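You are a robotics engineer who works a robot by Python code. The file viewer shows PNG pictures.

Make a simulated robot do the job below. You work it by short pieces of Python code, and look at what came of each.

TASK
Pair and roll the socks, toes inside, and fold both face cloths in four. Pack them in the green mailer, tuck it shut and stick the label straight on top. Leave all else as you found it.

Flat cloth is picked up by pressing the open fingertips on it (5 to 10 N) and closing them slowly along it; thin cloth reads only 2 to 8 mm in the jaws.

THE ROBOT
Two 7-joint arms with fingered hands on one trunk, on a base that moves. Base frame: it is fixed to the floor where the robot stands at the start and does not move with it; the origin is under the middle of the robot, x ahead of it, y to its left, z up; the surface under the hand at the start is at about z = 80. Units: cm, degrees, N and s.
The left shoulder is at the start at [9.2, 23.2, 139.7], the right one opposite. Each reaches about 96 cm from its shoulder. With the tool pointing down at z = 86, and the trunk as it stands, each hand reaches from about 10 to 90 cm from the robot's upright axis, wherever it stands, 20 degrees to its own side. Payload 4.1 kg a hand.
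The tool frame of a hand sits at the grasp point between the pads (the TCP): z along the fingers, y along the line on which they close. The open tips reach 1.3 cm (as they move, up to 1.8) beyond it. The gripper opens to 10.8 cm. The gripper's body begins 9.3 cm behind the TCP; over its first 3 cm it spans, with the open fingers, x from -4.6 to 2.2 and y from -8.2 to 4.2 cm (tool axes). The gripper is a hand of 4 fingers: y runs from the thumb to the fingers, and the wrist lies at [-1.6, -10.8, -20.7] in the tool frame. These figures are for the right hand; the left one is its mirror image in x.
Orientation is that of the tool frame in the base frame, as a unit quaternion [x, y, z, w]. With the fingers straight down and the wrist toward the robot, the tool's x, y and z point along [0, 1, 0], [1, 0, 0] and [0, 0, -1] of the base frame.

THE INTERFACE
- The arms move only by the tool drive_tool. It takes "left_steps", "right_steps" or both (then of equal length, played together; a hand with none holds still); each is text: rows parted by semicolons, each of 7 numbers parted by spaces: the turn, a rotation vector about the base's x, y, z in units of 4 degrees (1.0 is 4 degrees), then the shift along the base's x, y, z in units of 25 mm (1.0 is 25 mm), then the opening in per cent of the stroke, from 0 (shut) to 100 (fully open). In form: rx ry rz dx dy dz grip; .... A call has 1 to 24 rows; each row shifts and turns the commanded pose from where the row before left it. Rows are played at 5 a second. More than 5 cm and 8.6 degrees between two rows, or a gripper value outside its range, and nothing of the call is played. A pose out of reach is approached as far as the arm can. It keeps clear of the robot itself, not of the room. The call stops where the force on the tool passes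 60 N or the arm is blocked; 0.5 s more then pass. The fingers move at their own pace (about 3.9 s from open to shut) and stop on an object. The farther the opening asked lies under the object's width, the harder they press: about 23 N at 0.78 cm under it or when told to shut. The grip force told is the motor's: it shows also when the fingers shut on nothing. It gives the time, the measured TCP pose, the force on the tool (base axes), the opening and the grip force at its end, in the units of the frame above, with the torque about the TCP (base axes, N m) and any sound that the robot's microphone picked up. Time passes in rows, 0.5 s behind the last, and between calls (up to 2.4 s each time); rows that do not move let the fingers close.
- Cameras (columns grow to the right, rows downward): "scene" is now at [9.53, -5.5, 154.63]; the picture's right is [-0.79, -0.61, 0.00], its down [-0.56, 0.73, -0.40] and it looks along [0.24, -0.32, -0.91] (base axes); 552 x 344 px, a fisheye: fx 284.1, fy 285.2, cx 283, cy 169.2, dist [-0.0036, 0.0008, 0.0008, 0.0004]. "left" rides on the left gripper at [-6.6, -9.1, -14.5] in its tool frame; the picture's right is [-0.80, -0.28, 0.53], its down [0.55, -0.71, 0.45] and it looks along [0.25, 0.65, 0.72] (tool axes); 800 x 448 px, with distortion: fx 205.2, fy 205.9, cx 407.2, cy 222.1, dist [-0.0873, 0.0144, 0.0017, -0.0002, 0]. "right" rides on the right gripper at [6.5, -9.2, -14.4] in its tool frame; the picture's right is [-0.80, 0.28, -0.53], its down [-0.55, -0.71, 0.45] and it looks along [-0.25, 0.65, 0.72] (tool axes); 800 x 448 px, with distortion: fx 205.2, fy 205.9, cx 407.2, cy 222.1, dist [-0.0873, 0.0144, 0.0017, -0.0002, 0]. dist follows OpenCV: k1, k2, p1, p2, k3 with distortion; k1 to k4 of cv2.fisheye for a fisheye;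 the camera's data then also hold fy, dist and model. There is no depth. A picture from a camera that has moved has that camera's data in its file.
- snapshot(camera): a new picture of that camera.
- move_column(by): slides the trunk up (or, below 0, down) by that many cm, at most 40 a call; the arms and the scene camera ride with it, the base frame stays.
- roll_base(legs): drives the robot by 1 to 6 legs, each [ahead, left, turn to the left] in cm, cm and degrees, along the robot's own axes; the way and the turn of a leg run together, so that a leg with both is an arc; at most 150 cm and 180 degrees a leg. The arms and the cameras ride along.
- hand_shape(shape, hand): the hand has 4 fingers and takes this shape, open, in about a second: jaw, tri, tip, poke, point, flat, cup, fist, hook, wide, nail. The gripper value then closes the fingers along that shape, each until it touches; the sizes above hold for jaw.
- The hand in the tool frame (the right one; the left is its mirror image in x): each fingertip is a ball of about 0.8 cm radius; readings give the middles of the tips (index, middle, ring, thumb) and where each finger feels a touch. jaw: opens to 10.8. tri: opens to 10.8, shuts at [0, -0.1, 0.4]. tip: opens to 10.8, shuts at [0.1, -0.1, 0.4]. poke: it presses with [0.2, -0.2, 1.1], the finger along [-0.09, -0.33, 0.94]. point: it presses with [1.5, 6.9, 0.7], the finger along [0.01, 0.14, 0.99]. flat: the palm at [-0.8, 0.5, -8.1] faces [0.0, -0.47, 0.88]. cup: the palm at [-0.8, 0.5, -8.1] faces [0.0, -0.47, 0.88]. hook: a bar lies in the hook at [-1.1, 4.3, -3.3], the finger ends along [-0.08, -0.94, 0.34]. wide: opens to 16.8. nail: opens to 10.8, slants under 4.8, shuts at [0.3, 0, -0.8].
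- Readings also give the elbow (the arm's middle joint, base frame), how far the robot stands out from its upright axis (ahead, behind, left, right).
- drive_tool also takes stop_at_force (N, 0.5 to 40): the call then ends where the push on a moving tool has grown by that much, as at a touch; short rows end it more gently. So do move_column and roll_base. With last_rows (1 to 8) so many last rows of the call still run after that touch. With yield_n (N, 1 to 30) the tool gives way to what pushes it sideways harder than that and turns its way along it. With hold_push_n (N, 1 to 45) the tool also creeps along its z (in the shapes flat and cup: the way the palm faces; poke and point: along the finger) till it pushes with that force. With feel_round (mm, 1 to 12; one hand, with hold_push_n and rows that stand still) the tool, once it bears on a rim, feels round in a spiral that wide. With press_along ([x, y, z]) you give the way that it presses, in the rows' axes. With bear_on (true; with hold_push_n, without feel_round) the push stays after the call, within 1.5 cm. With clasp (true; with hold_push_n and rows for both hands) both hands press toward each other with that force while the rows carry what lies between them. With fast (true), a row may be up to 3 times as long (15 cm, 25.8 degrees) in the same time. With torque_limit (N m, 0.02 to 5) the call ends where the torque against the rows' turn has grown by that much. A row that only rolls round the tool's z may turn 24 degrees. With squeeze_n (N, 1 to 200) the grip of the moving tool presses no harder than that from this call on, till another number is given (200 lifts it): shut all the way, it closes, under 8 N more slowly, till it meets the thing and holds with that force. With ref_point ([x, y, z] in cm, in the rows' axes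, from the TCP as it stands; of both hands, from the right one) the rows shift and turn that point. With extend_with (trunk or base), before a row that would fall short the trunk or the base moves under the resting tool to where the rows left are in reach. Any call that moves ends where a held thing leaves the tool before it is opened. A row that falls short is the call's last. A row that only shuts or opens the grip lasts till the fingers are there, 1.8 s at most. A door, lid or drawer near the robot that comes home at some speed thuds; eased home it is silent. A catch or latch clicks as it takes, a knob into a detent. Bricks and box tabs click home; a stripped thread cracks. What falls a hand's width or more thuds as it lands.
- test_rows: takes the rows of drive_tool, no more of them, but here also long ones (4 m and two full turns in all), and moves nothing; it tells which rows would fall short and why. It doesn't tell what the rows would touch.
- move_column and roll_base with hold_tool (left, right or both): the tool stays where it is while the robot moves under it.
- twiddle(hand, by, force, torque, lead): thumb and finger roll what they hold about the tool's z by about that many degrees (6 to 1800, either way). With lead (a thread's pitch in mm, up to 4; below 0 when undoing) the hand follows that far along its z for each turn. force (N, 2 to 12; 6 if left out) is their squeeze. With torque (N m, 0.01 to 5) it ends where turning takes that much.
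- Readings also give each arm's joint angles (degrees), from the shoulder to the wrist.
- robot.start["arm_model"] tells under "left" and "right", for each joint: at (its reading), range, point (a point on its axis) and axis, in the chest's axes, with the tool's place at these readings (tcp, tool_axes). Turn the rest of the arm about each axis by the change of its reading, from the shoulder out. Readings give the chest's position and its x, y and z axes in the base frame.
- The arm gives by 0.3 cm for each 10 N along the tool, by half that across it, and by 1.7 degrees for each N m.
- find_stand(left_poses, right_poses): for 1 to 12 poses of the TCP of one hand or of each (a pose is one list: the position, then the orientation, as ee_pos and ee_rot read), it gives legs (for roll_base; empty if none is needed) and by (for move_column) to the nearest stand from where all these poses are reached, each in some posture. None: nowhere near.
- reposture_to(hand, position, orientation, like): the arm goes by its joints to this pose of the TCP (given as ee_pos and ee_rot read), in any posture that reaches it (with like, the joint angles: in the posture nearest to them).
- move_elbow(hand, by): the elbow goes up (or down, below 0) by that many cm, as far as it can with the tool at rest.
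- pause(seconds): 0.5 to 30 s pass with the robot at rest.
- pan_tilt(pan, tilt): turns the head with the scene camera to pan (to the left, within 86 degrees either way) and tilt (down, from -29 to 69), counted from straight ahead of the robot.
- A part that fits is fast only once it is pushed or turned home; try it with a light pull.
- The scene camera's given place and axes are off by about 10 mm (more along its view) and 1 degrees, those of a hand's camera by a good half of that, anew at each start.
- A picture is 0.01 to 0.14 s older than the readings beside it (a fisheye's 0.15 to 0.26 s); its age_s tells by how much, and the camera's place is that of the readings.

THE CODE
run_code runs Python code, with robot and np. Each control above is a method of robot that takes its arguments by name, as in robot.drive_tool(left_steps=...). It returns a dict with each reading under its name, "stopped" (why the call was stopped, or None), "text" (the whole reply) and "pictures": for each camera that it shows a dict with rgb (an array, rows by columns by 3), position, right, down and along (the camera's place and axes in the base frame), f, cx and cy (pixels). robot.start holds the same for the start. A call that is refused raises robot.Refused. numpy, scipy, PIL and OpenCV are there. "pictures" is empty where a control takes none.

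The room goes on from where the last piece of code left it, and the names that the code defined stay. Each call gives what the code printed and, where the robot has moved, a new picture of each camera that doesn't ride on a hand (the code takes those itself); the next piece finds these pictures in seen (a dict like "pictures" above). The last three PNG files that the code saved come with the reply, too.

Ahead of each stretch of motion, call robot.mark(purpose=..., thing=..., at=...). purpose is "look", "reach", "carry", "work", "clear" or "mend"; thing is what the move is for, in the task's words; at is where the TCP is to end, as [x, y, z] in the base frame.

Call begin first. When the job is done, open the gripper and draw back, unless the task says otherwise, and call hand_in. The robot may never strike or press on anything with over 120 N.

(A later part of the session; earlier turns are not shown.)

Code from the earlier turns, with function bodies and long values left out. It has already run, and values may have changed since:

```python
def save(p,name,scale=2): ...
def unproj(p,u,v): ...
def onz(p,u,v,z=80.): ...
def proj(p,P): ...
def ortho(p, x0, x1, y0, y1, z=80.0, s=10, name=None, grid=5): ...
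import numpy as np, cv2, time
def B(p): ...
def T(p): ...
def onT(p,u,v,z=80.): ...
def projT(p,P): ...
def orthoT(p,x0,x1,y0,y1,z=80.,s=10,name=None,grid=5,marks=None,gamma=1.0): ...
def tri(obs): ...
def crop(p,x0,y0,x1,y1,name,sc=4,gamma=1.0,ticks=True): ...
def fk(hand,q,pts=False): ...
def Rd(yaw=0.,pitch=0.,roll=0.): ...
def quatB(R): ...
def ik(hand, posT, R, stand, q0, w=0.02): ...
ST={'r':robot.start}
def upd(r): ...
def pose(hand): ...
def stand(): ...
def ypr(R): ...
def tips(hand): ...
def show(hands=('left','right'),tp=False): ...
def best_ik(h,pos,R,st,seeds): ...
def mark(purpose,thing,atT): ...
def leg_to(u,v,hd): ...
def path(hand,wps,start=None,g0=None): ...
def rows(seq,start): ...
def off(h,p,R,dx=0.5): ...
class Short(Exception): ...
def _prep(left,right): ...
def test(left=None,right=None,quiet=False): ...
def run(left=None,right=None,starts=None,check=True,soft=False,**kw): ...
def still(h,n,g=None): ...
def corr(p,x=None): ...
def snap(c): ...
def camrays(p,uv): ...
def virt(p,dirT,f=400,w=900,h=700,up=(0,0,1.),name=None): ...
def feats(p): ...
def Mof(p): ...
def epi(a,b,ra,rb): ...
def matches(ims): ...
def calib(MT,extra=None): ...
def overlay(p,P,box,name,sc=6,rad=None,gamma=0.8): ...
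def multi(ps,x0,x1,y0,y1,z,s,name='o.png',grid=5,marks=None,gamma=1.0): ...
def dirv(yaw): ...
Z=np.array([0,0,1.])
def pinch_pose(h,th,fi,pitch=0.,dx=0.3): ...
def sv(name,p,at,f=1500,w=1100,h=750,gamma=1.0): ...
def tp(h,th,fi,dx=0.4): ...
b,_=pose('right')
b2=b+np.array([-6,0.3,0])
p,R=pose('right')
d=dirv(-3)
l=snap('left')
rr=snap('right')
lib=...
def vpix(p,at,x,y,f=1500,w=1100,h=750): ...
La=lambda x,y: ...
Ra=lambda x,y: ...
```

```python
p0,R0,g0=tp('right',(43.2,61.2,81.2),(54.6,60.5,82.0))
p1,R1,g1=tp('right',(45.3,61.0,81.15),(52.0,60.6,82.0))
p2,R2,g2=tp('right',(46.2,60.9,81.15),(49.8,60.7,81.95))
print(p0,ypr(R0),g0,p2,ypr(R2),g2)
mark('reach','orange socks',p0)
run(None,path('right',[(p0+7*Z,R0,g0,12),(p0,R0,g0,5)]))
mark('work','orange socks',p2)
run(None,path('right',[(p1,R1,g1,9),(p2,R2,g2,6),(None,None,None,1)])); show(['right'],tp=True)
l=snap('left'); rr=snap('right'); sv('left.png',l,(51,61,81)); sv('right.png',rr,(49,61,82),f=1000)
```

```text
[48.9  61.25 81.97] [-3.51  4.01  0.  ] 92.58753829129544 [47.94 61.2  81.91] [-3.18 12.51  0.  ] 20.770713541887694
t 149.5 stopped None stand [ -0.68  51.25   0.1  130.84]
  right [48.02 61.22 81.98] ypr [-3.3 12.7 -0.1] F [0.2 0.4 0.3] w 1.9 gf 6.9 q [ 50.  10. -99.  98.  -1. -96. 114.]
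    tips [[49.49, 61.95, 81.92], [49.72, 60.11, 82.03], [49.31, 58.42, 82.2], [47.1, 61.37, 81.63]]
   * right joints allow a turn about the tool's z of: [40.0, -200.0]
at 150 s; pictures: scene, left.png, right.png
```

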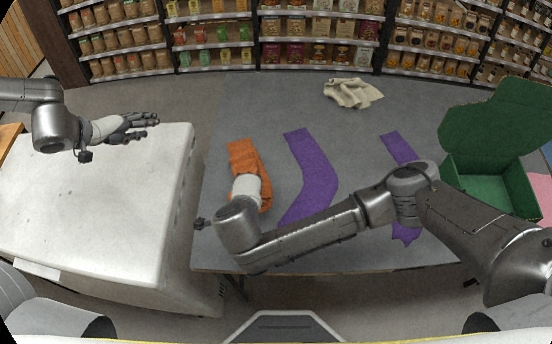

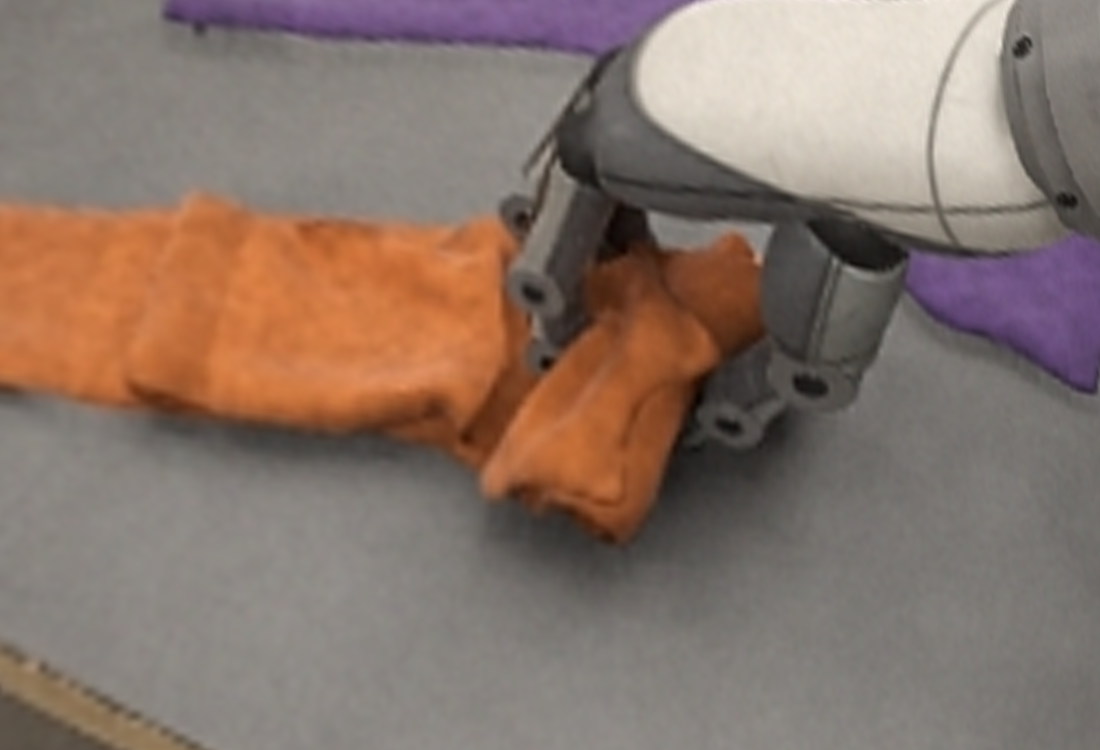

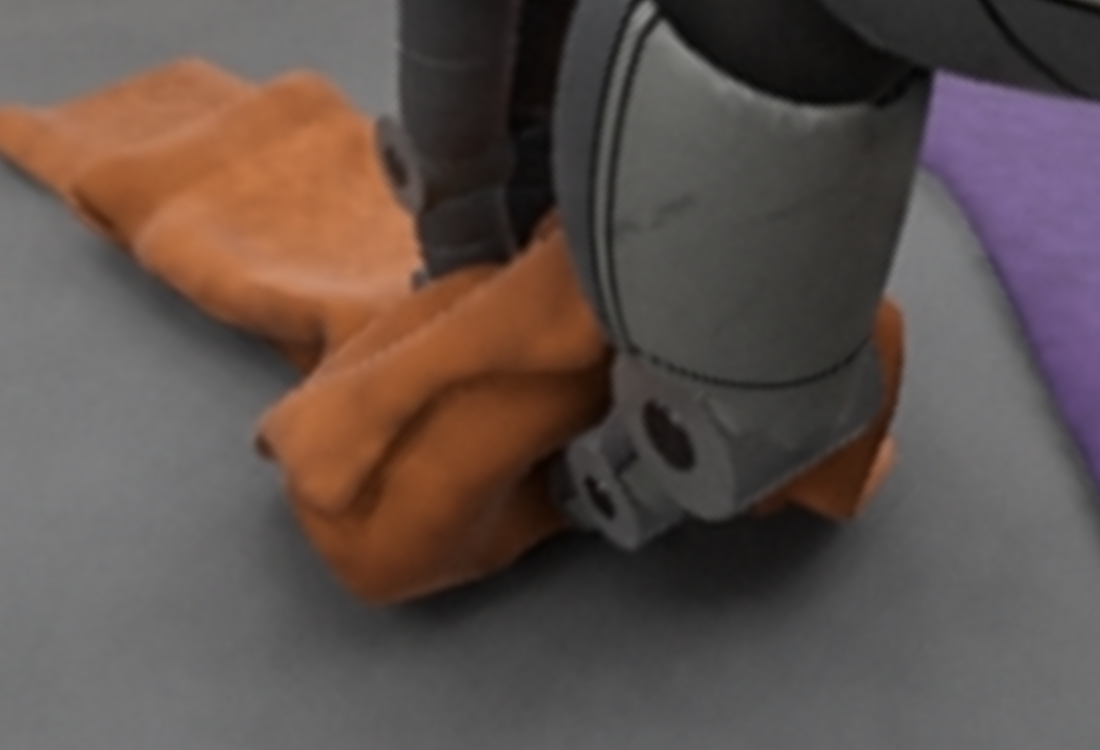

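```python
b,_=pose('right'); d=dirv(15); b2=b+np.array([-5,-0.8,0])
mark('work','orange socks',b2+4.5*d+2.3*Z)
run(None,path('right',[(None,None,12,2),(b2+0.7*Z,Rd(3,8),12,6),(b2+0.5*d+1.9*Z,Rd(6,-7),12,3),(b2+2.2*d+3.2*Z,Rd(12,-34),12,5),(b2+4.0*d+3.0*Z,Rd(17,-55),12,4),(b2+4.6*d+2.3*Z,Rd(20,-67),12,3)])); show(['right'],tp=True)
l=snap('left'); rr=snap('right'); sv('a.png',l,(48,61,81))
p,R=pose('right'); d=dirv(20)
mark('clear','orange socks',p+6*d+7*Z)
run(None,path('right',[(p+0.8*Z+0.3*d,Rd(20,-64),36,6),(p+5*d+1.1*Z,Rd(20,-55),40,5),(p+5.5*d+7.5*Z,Rd(20,-30),50,5)])); show(['right'],tp=True)
l=snap('left'); rr=snap('right'); sv('left.png',l,(48,61,81))
multi((snap('scene'),l,rr),35,72,48,76,82.5,19,grid=2.5)
```

```text
t 155.2 stopped None stand [ -0.62  51.4    0.1  130.84]
  right [47.47 61.8  84.21] ypr [ 19.7 -67.2   0.3] F [-1.5  0.1 -0.1] w 1.1 gf 0.4 q [ 69.  -8. -80.  39.  92. -94.  40.]
    tips [[47.31, 62.56, 82.89], [47.95, 60.87, 82.74], [48.62, 59.34, 83.41], [46.72, 61.51, 85.42]]
   * right joints allow a turn about the tool's z of: [10.0, -30.0]
t 159.5 stopped None stand [ -0.58  51.29   0.1  130.93]
  right [52.59 63.56 91.73] ypr [ 20.3 -29.9  -0.2] F [-1.4  1.1 -1.4] w 5.34 gf 0.1 q [ 77.  14. -87.  90.  69. -74.  74.]
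    tips [[54.82, 65.32, 89.72], [55.55, 63.61, 89.67], [56.4, 62.03, 90.03], [49.75, 62.19, 93.26]]
   * right joints allow a turn about the tool's z of: [80.0, -100.0]
at 160 s; pictures: scene, a.png, left.png, o.png
```

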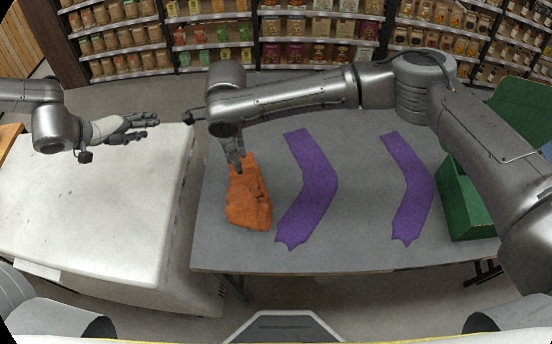

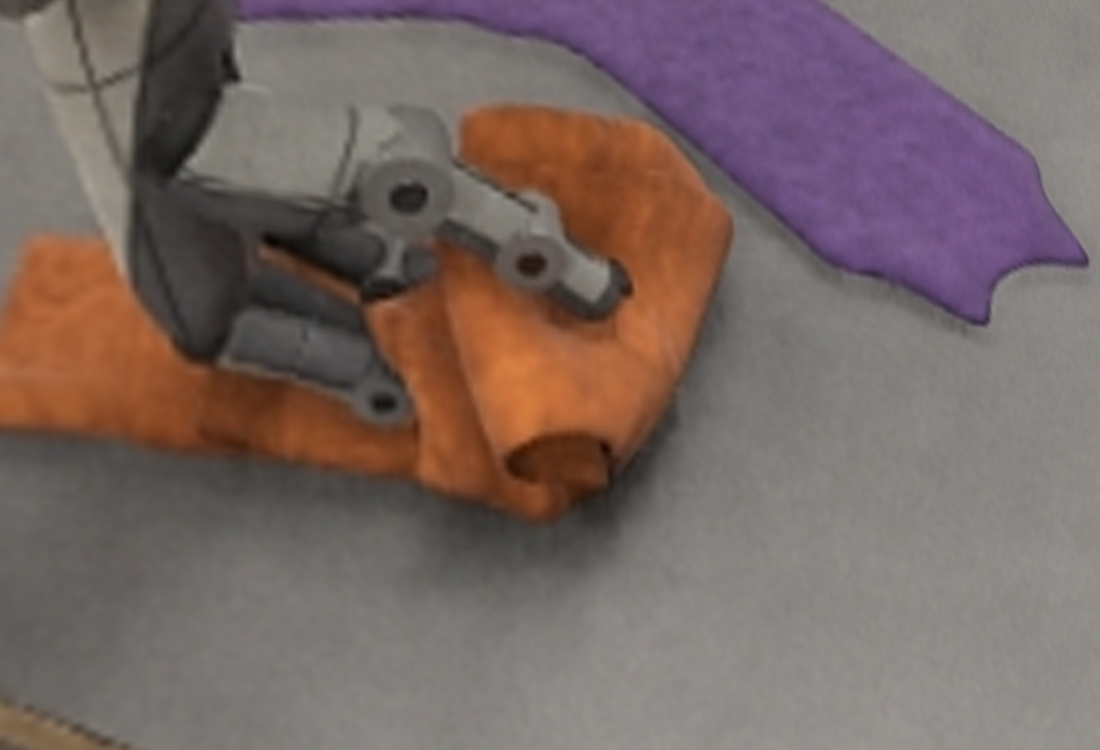

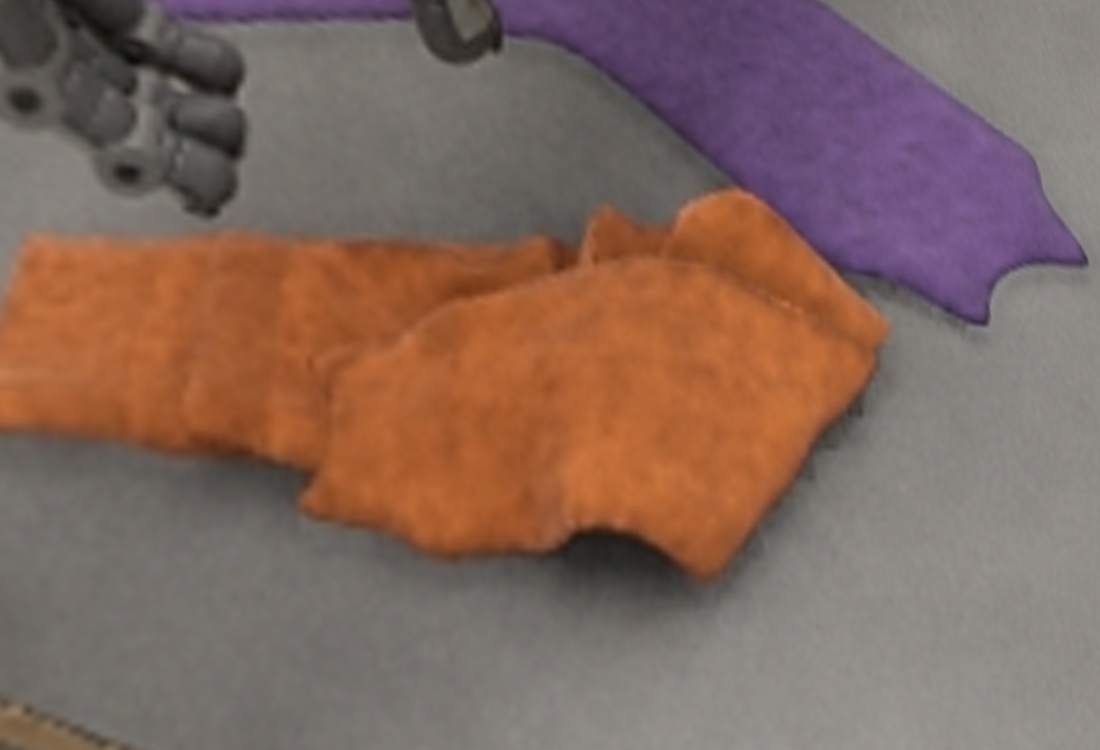

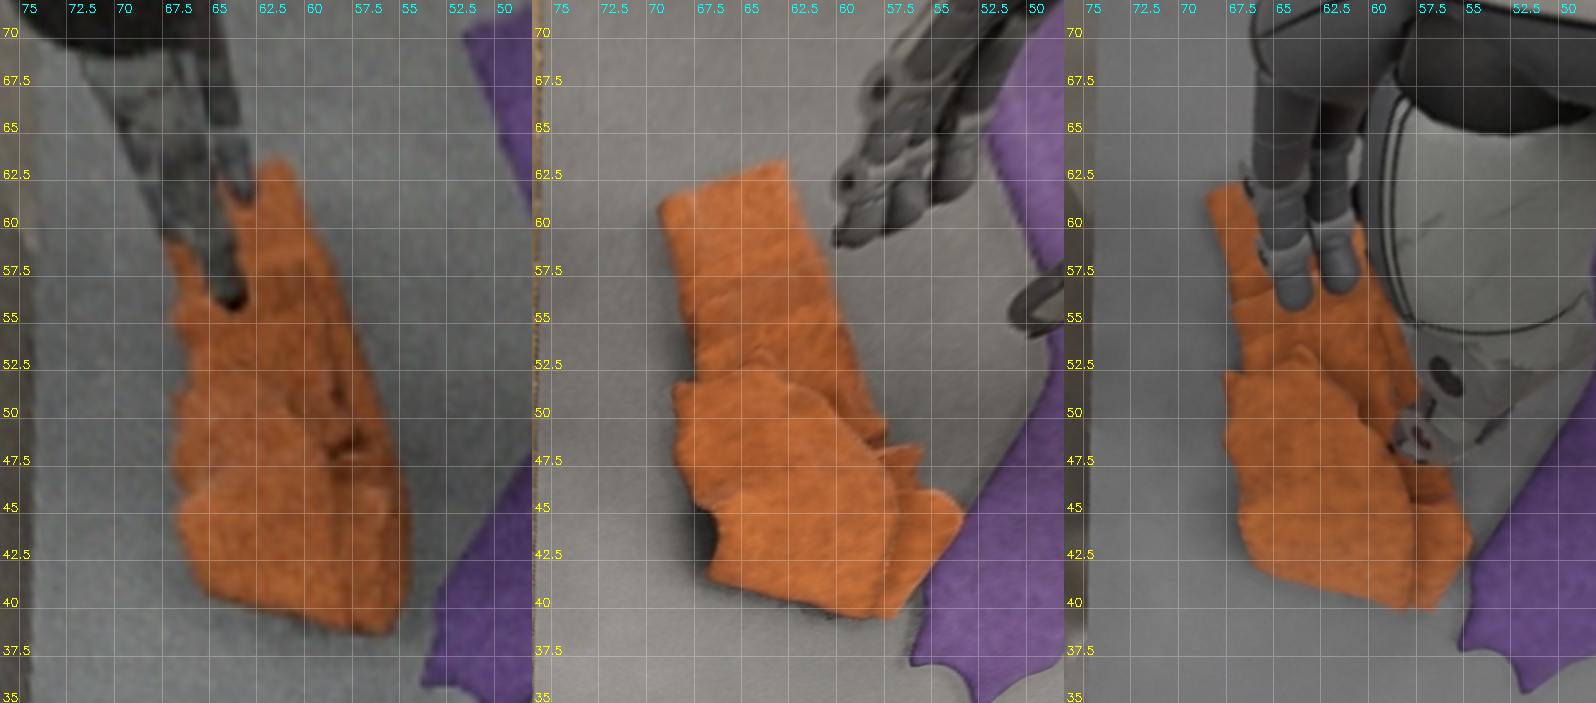

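```python
for h in ('right','left'):
    q=ST['r'][h+'_joint angles']
    for st in [(-0.6,51.3,0,131),(-0.6,51.3,0,141)]:
        print(h,st)
        for pos,R in [((57,64,81.5),Rd(17)),((52,62,100),Rd(10)),((44,61,116),Rd(5,-10)),((38,61,116),Rd(5,-20)),((55,62,99),Rd(10)),((70,64,82),Rd(15)),((76,64,82),Rd(15,5))]:
            s,e,a_=ik(h,pos,R,st,q); print('  ',pos,ypr(R).round(0),s.round(0),round(e,1),round(a_,1))
sr=path('right',[((57,64,81.5),Rd(17),0,3),((52,62,100),Rd(10),0,4),((42,61,116),Rd(5,-15),0,5),((56,62,99),Rd(10),0,5),((73,64,82.3),Rd(15,5),0,6)])
test(None,sr)
```

```text
right (-0.6, 51.3, 0, 131)
   (57, 64, 81.5) [17. -0.  0.] [ 61.  14. -96.  86.  20. -63.  93.] 0.0 0.0
   (52, 62, 100) [10. -0.  0.] [ 74.  22. -87. 116.  34. -89. 102.] 0.0 0.0
   (44, 61, 116) [  5. -10.   0.] [ 94.  27. -74. 130.  71. -97. 115.] 0.0 0.0
   (38, 61, 116) [  5. -20.   0.] [ 97.  27. -72. 132.  84. -93. 120.] 0.0 0.0
   (55, 62, 99) [10. -0.  0.] [ 73.  22. -87. 111.  34. -85.  99.] 0.0 0.0
   (70, 64, 82) [15. -0.  0.] [ 67.   6. -96.  58.  35. -46.  81.] 0.0 0.0
   (76, 64, 82) [15.  5.  0.] [  69.   -1. -101.   37.   40.  -33.   77.] 0.0 0.0
right (-0.6, 51.3, 0, 141)
   (57, 64, 81.5) [17. -0.  0.] [  54.    7. -101.   67.   14.  -51.   95.] 0.0 0.0
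   (52, 62, 100) [10. -0.  0.] [ 65.  19. -94. 107.  23. -82. 103.] 0.0 0.0
   (44, 61, 116) [  5. -10.   0.] [ 81.  23. -81. 128.  55. -98. 114.] 0.0 0.0
   (38, 61, 116) [  5. -20.   0.] [ 84.  23. -80. 132.  67. -96. 120.] 0.0 0.0
   (55, 62, 99) [10. -0.  0.] [ 65.  19. -93. 101.  24. -78. 100.] 0.0 0.0
   (70, 64, 82) [15. -0.  0.] [  62.  -12. -124.   21.   60.  -24.   77.] 0.0 0.0
   (76, 64, 82) [15.  5.  0.] [  64.  -12. -145.   17.   64.  -15.   93.] 3.2 1.5
left (-0.6, 51.3, 0, 131)
   (57, 64, 81.5) [17. -0.  0.] [  80.   32. -113.   94. -141.   63.  -56.] 0.0 0.0
   (52, 62, 100) [10. -0.  0.] [ 104.   41. -115.  118. -127.   65.  -56.] 0.0 0.0
   (44, 61, 116) [  5. -10.   0.] [ 138.   48. -128.  126.  -91.   45.  -78.] 0.0 0.0
   (38, 61, 116) [  5. -20.   0.] [ 139.   49. -130.  130.  -79.   43.  -86.] 0.0 0.0
   (55, 62, 99) [10. -0.  0.] [ 103.   40. -116.  112. -127.   62.  -60.] 0.0 0.0
   (70, 64, 82) [15. -0.  0.] [  84.   25. -120.   66. -123.   42.  -76.] 0.0 0.0
   (76, 64, 82) [15.  5.  0.] [  82.   20. -121.   51. -120.   37.  -81.] 0.0 0.0
left (-0.6, 51.3, 0, 141)
   (57, 64, 81.5) [17. -0.  0.] [  69.   26. -113.   80. -149.   58.  -57.] 0.0 0.0
   (52, 62, 100) [10. -0.  0.] [  89.   37. -112.  112. -140.   69.  -56.] 0.0 0.0
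   (44, 61, 116) [  5. -10.   0.] [ 119.   43. -119.  127. -111.   54.  -61.] 0.0 0.0
   (38, 61, 116) [  5. -20.   0.] [ 122.   42. -123.  130. -102.   46.  -64.] 0.0 0.0
   (55, 62, 99) [10. -0.  0.] [  89.   36. -113.  106. -138.   64.  -59.] 0.0 0.0
   (70, 64, 82) [15. -0.  0.] [  73.   17. -121.   47. -124.   35.  -79.] 0.0 0.0
   (76, 64, 82) [15.  5.  0.] [  68.    9. -122.   24. -113.   28.  -94.] 0.0 0.0
TEST(23 of 23 rows): every row is in reach
at 160 s; pictures: scene
```

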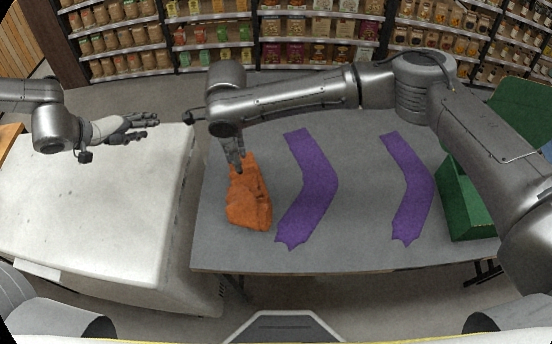

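```python
c,yw,g=pinch_pose('right',(54.2,62.8),(61.2,65.0)); d=dirv(yw); print(c,yw,g)
mark('mend','orange socks',c+81.5*Z)
run(None,path('right',[(c+86*Z,Rd(yw,-3),g,6),(c+81.7*Z,Rd(yw,0),g,4)]))
r=run(None,still('right',5),check=False,hold_push_n=8); show(['right'],tp=True)
p,R=pose('right')
r=run(None,path('right',[(p-1.0*d,Rd(yw,2),0,15),(None,None,0,2)]),check=False,hold_push_n=8); show(['right'],tp=True)
l=snap('left'); sv('a.png',l,(52,62,81))
p,R=pose('right')
run(None,path('right',[(p+[-1,-0.3,5],Rd(yw),0,5),((50,62,100),Rd(10,-3),0,8),((42,61.5,118),Rd(5,-12),0,9)])); show(['right'])
l=snap('left'); rr=snap('right'); sv('left.png',l,(43,61,98),f=500,w=800,h=900); save(rr,'right.png')
```

```text
[57.61 64.19  0.  ] 17.447188423282224 54.514578992015345
t 163.5 stopped None stand [ -0.72  51.23   0.1  130.9 ]
  right [57.63 64.2  81.54] ypr [17.4 -0.2 -0.1] F [-1.2  0.   8.3] w 5.9 gf 0.1 q [ 64.  13. -99.  85.  22. -62.  96.]
    tips [[60.89, 66.15, 81.09], [61.5, 64.35, 81.16], [62.07, 62.59, 81.45], [54.08, 62.61, 81.22]]
   * left_mean force: [-0.69, 0.41, 0.54]
   * right_mean force: [-0.11, 1.03, 5.78]
   * right joints allow a turn about the tool's z of: [80.0, -110.0]
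t 167.4 stopped None stand [ -0.7   51.24   0.1  130.9 ]
  right [56.75 63.87 81.24] ypr [17.2  2.7  0.2] F [2.  1.5 8.3] w 1.44 gf 23.3 q [  62.   14. -100.   87.   16.  -63.   99.]
    tips [[57.89, 65.07, 80.95], [58.62, 63.41, 80.92], [58.66, 61.53, 81.22], [56.41, 63.95, 81.36]]
   * left_mean force: [-0.69, 0.39, -0.15]
   * right_mean force: [2.49, 0.57, 8.63]
   * right joints allow a turn about the tool's z of: [80.0, -120.0]
t 174.0 stopped None stand [ -0.67  51.26   0.1  130.88]
  right [ 41.76  61.57 117.63] ypr [  5.2 -12.1   0.1] F [-0.4  0.2 -2.8] w 1.12 gf 22.9 q [ 97.  26. -71. 130.  77. -98. 118.]
   * right joints allow a turn about the tool's z of: [80.0, -270.0]
at 176 s; pictures: scene, a.png, left.png, right.png
```

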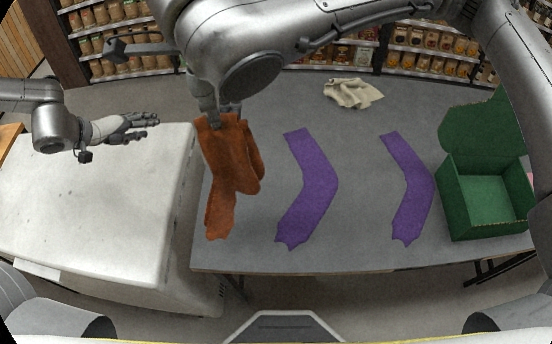

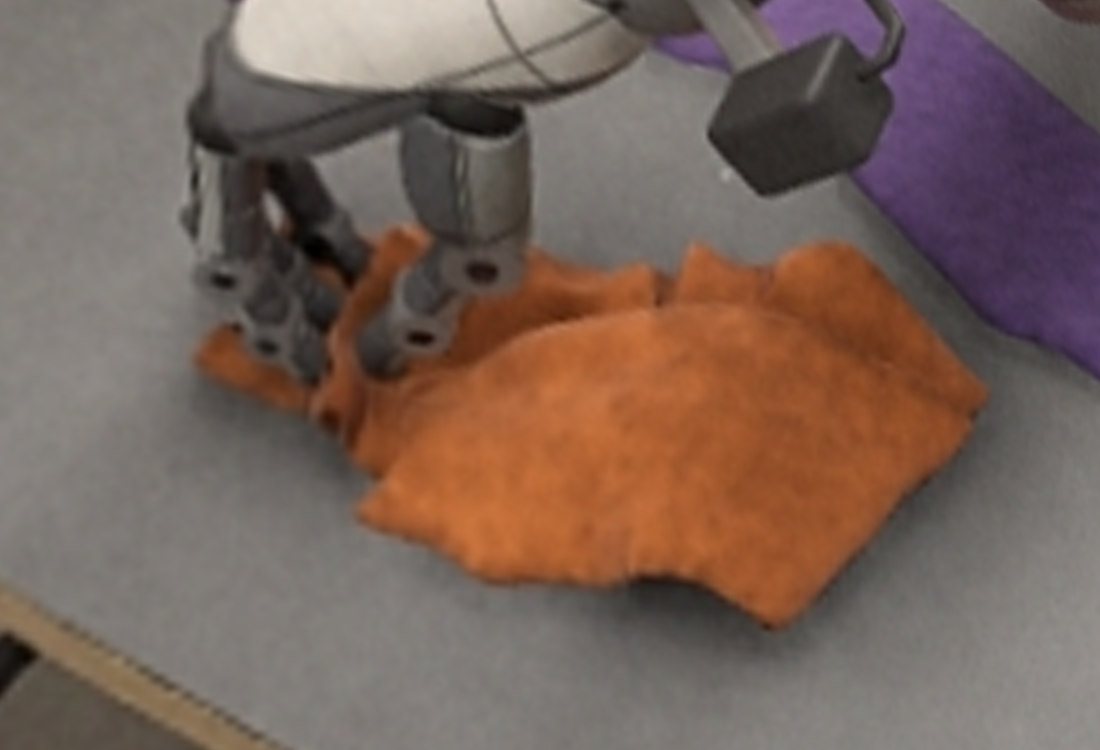

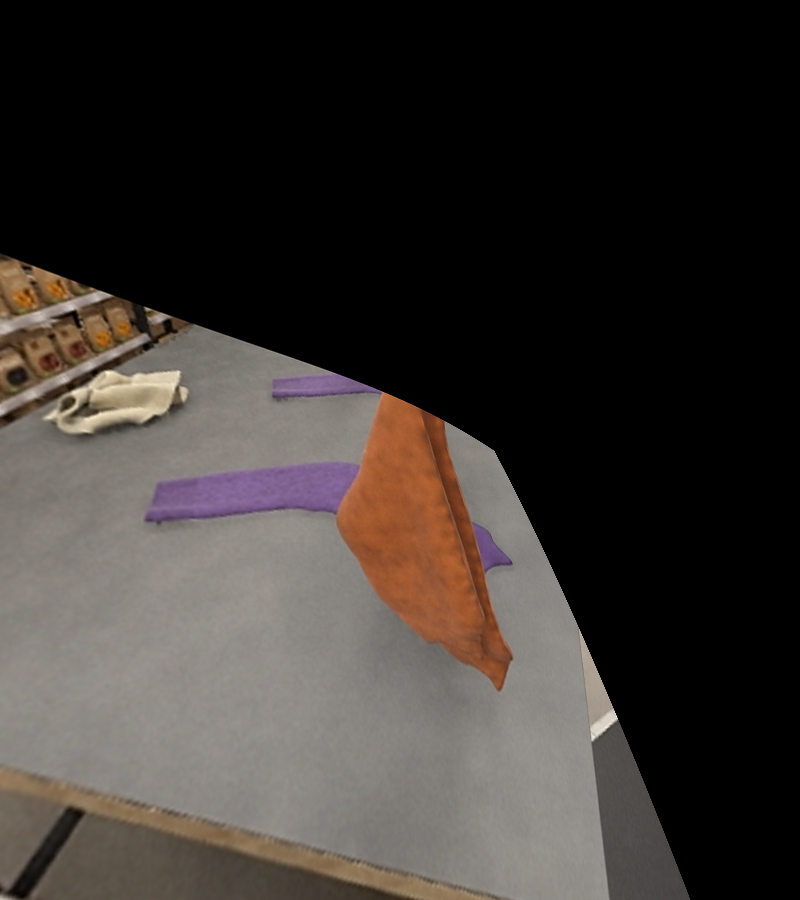

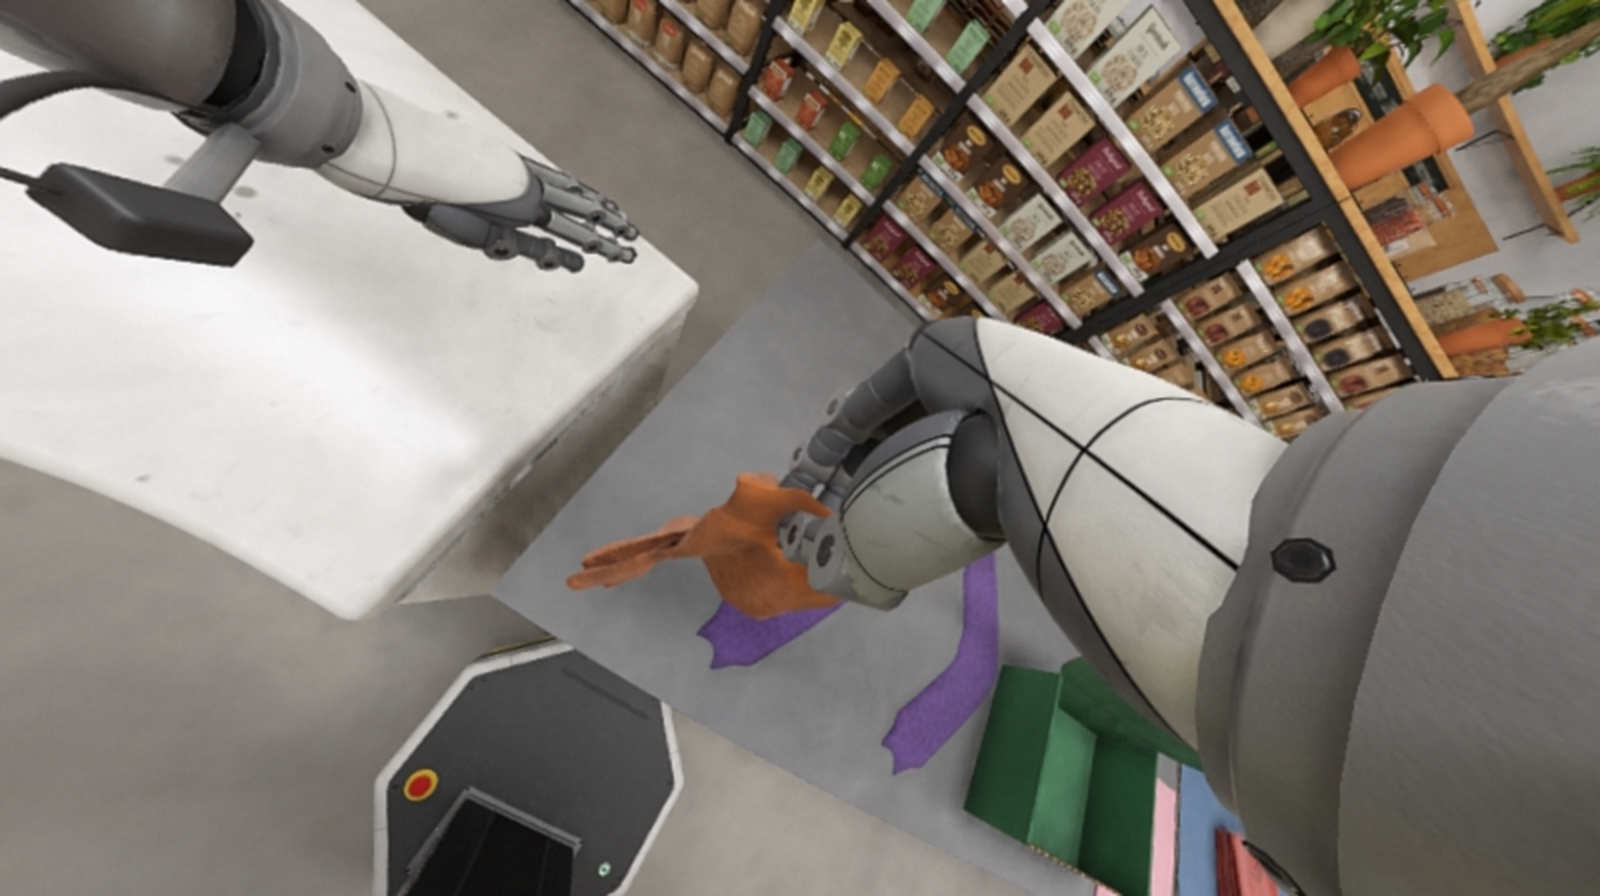

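```python
p=snap('scene')
crop(p,185,100,285,255,'a.png',sc=6,gamma=0.8); crop(l,480,0,800,260,'left.png',sc=4); crop(rr,270,220,440,330,'right.png',sc=7)
La=lambda x,y: vpix(l,(43,61,98),x,y,f=500,w=800,h=900)
print(tri([La(500,689),(rr,284,290),(p,207,238)]))
```

```text
(array([34.96, 69.04, 87.87]), [0.96, 0.46, 0.53])
at 177 s; pictures: a.png, left.png, right.png
```

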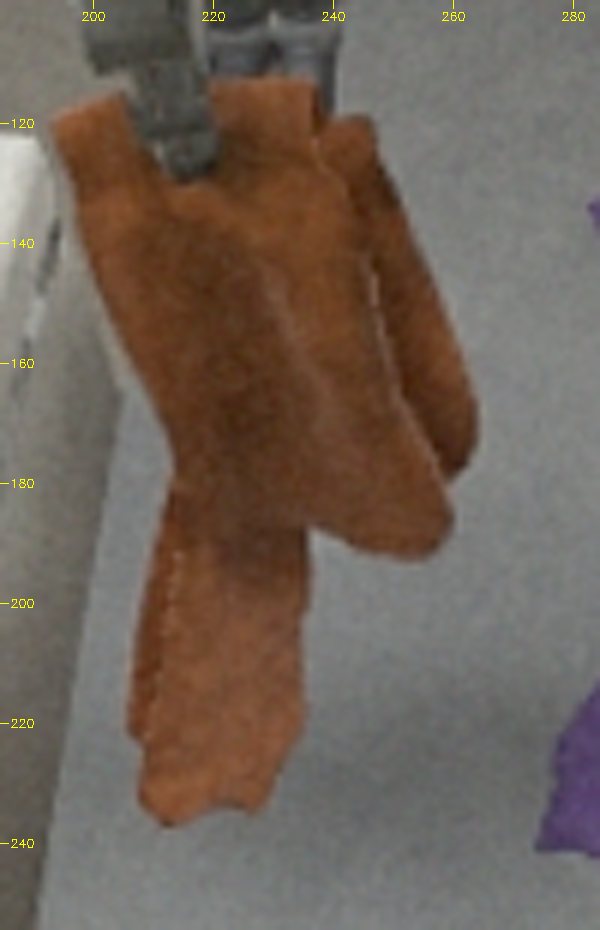

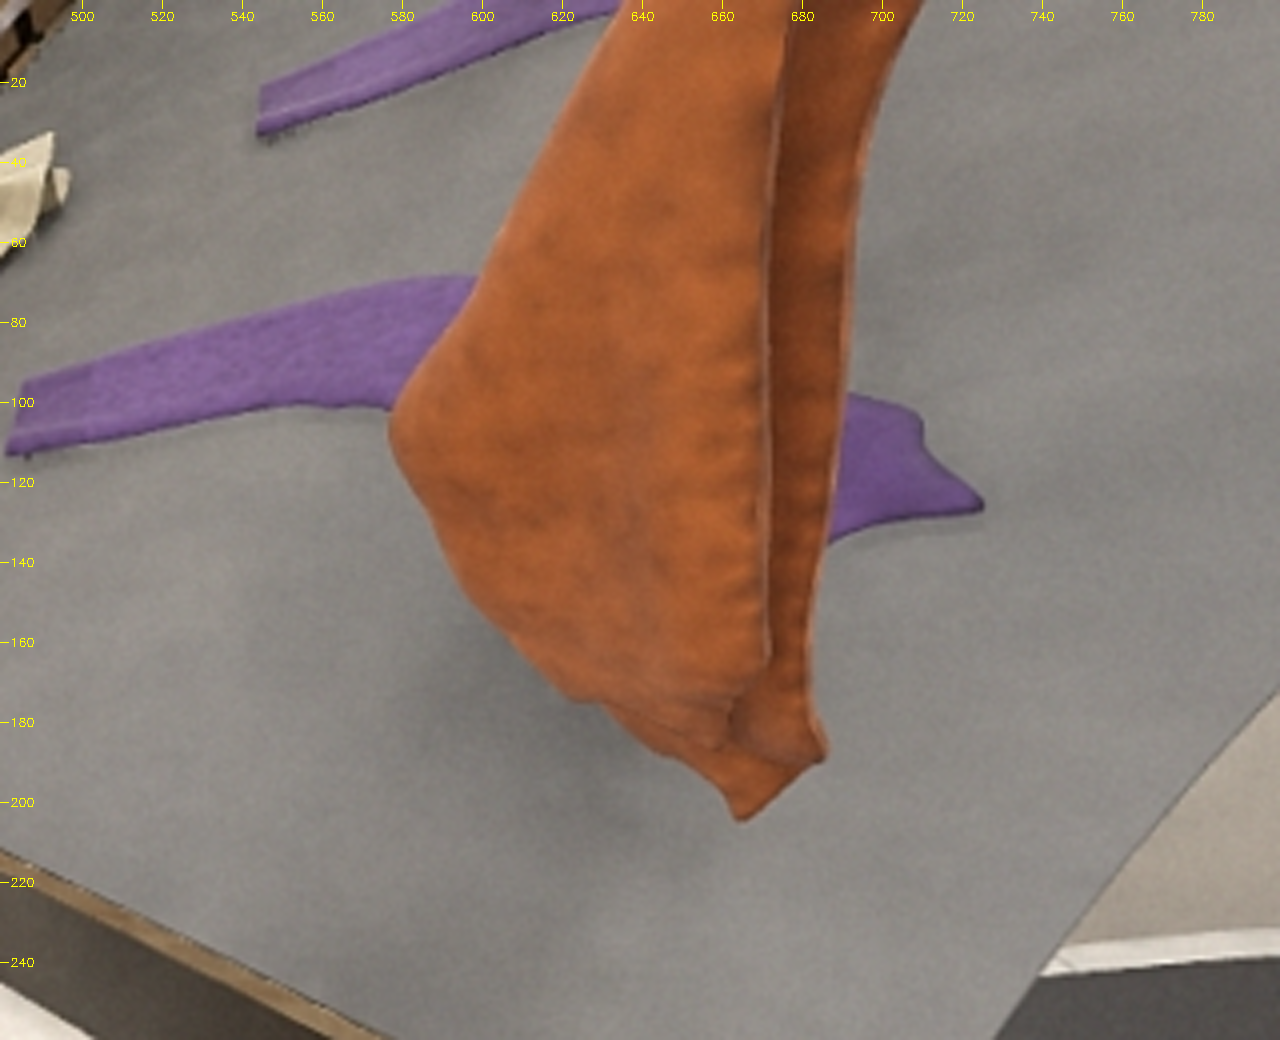

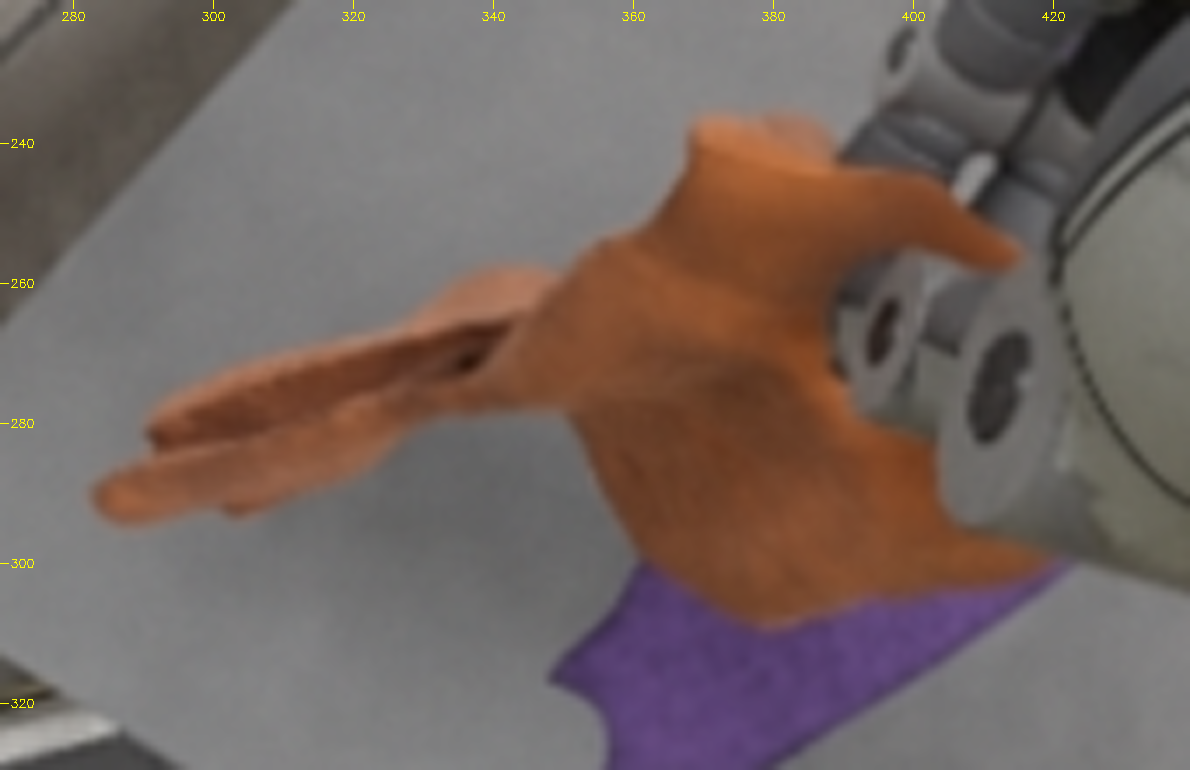

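```python
mark('carry','orange socks',[68,64,82.5])
run(None,path('right',[((43,61,112),Rd(8,-10),0,4),((48,60.5,105),Rd(10,-8),0,6),((57.5,60.5,94),Rd(15,-5),0,10),((65,62.5,86.5),Rd(20,-5),0,8)])); show(['right'])
l=snap('left'); rr=snap('right'); sv('left.png',l,(52,62,82),f=900)
multi((snap('scene'),l),28,78,48,76,80.7,16,grid=2.5)
```

```text
t 184.3 stopped None stand [ -0.56  51.27   0.1  130.87]
  right [65.02 62.48 86.35] ypr [19.8 -5.  -0. ] F [-2.5 -0.  -0.8] w 1.14 gf 22.7 q [ 73.  16. -97.  79.  41. -53.  82.]
   * right joints allow a turn about the tool's z of: [70.0, -40.0]
at 185 s; pictures: scene, left.png, o.png
```

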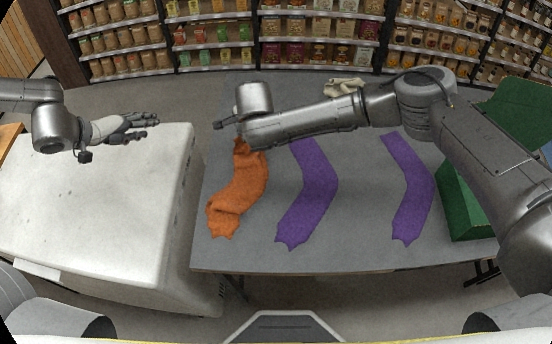

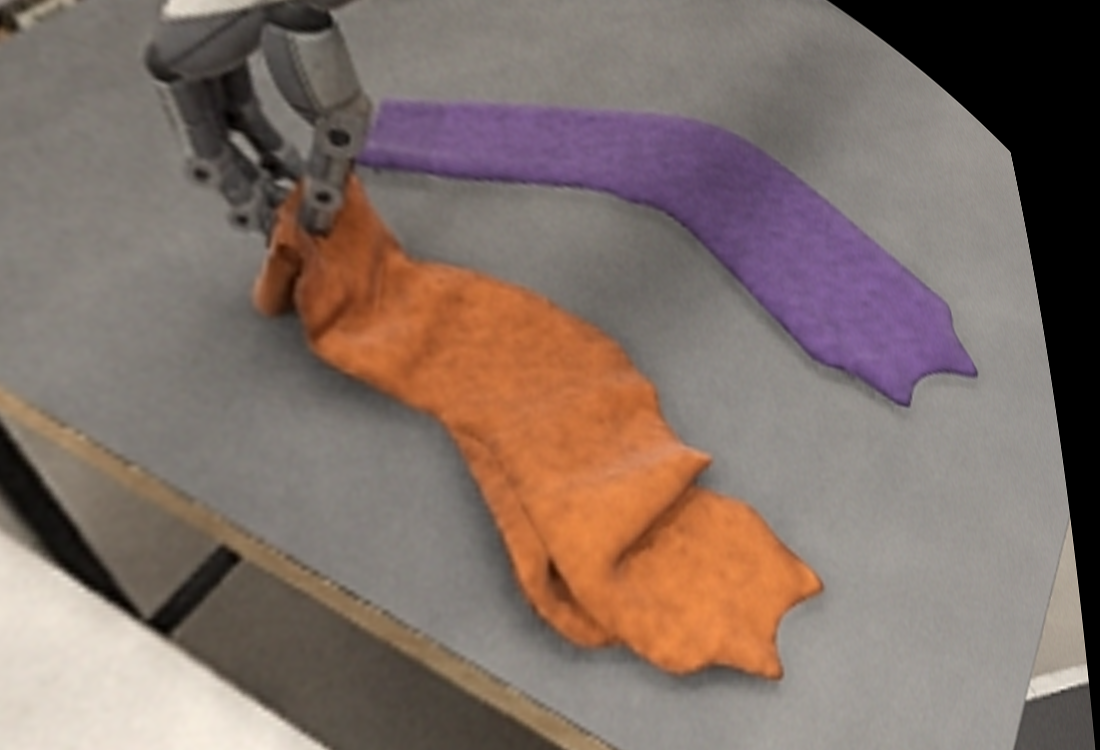

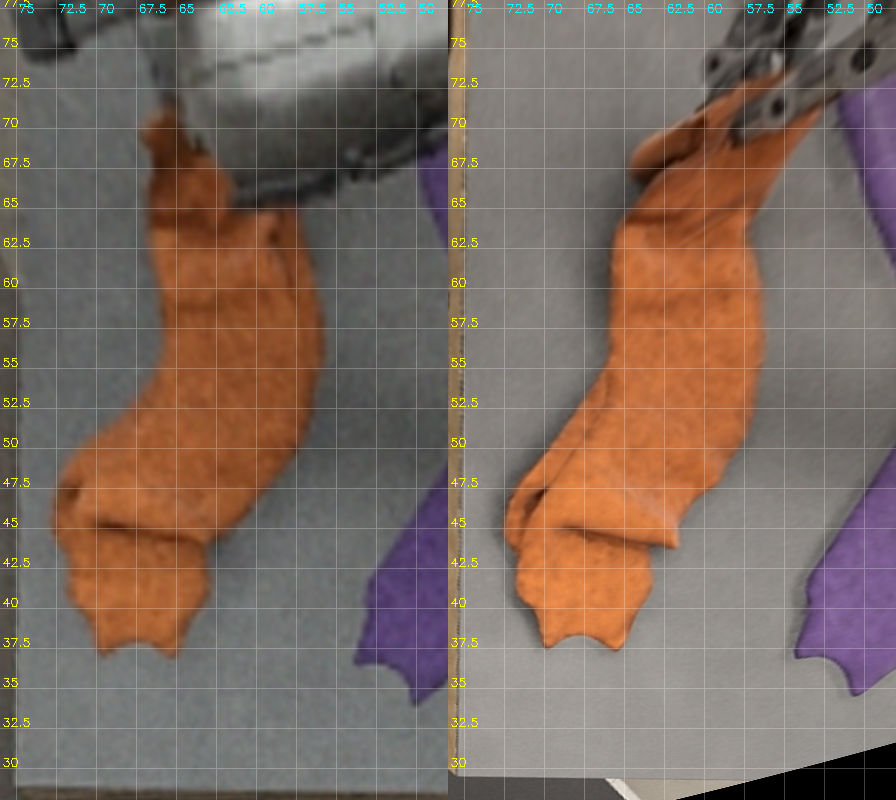

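```python
run(None,path('right',[((71,62.5,86.5),Rd(18,0),0,5),((77,62.5,84),Rd(18,8),0,5)])); show(['right'])
l=snap('left'); rr=snap('right'); sv('left.png',l,(58,62,82),f=1000)
multi((snap('scene'),l),34,84,48,76,80.7,16,grid=2.5)
```

```text
t 188.5 stopped None stand [ -0.57  51.28   0.1  130.84]
  right [76.99 62.61 84.06] ypr [18.1  7.7 -0.4] F [-0.8  0.1 -0.6] w 0.99 gf 22.8 q [ 70.   5. -98.  47.  32. -34.  80.]
   * right joints allow a turn about the tool's z of: [30.0, -20.0]
at 188 s; pictures: scene, left.png, o.png
```

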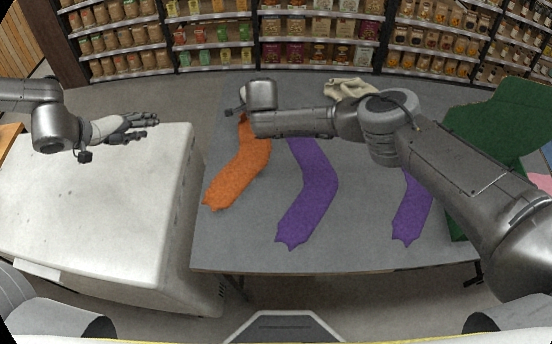

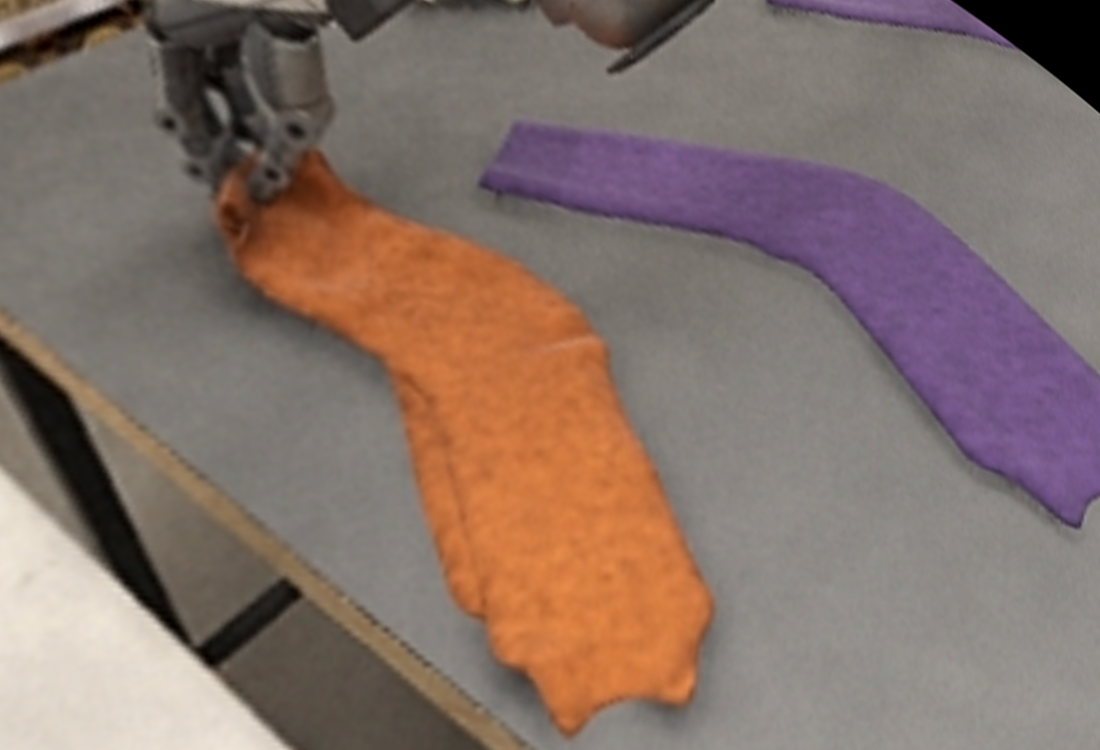

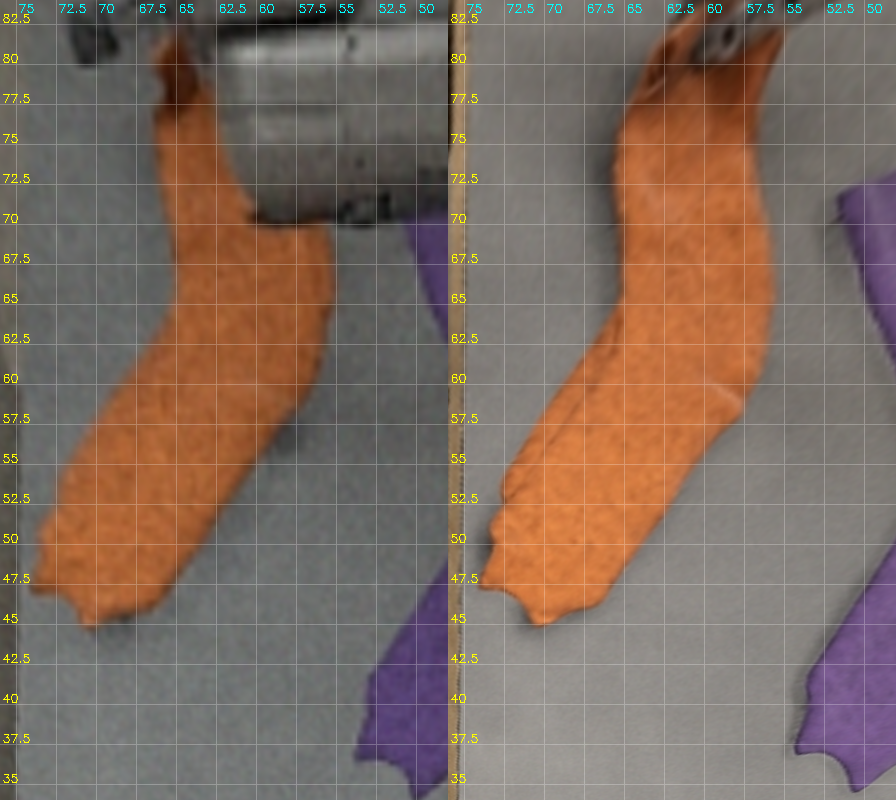

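```python
a=np.array([77.8,63.0,82.4]); R=Rd(15,3); d=dirv(15)
mark('clear','orange socks',a+[0,0,8])
run(None,path('right',[(a,R,0,3),(a+1.2*d,R,45,10),(a+[-1,0,8],R,45,4)])); show(['right'])
l=snap('left'); rr=snap('right'); sv('left.png',l,(62,62,82),f=900); sv('right.png',rr,(76,63,81),f=800)
multi((snap('scene'),l,rr),40,90,48,78,80.7,16,grid=2.5)
```

```text
TEST(17 of 17 rows): right hand would fall short: row 9 (row 9: the arm is stretched; short by 0.3 cm and 0.0 degrees; another posture of the arm reaches the last pose; with extend_with the robot looks for a place from which the rows are in reach)
Traceback (most recent call last):
  File "code50", line 4, in <module>
    run(None,path('right',[(a,R,0,3),(a+1.2*d,R,45,10),(a+[-1,0,8],R,45,4)])); show(['right'])
    ~~~^^^^^^^^^^^^^^^^^^^^^^^^^^^^^^^^^^^^^^^^^^^^^^^^^^^^^^^^^^^^^^^^^^^^^^
Short: test says short; nothing moved
at 188 s; pictures: scene
```

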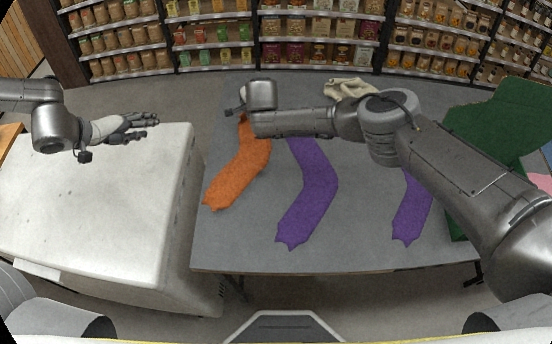

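```python
a=np.array([77.8,62.8,82.5]); R=Rd(17,11); d=dirv(15)
mark('clear','orange socks',a+[0,0,8])
run(None,path('right',[(a,R,0,3),(a+1.2*d,R,45,10),(a+[-1,0,8],R,45,4)])); show(['right'])
l=snap('left'); rr=snap('right'); sv('left.png',l,(62,62,82),f=900); sv('right.png',rr,(76,63,81),f=800)
multi((snap('scene'),l,rr),40,90,48,78,80.7,16,grid=2.5)
```

```text
t 192.5 stopped None stand [ -0.55  51.27   0.1  130.89]
  right [76.75 62.74 90.47] ypr [16.9 11.1  0. ] F [-0.3  0.7 -2.6] w 4.9 gf 0.0 q [  76.   12. -102.   62.   28.  -41.   92.]
   * right joints allow a turn about the tool's z of: [50.0, -60.0]
at 193 s; pictures: scene, left.png, right.png, o.png
```

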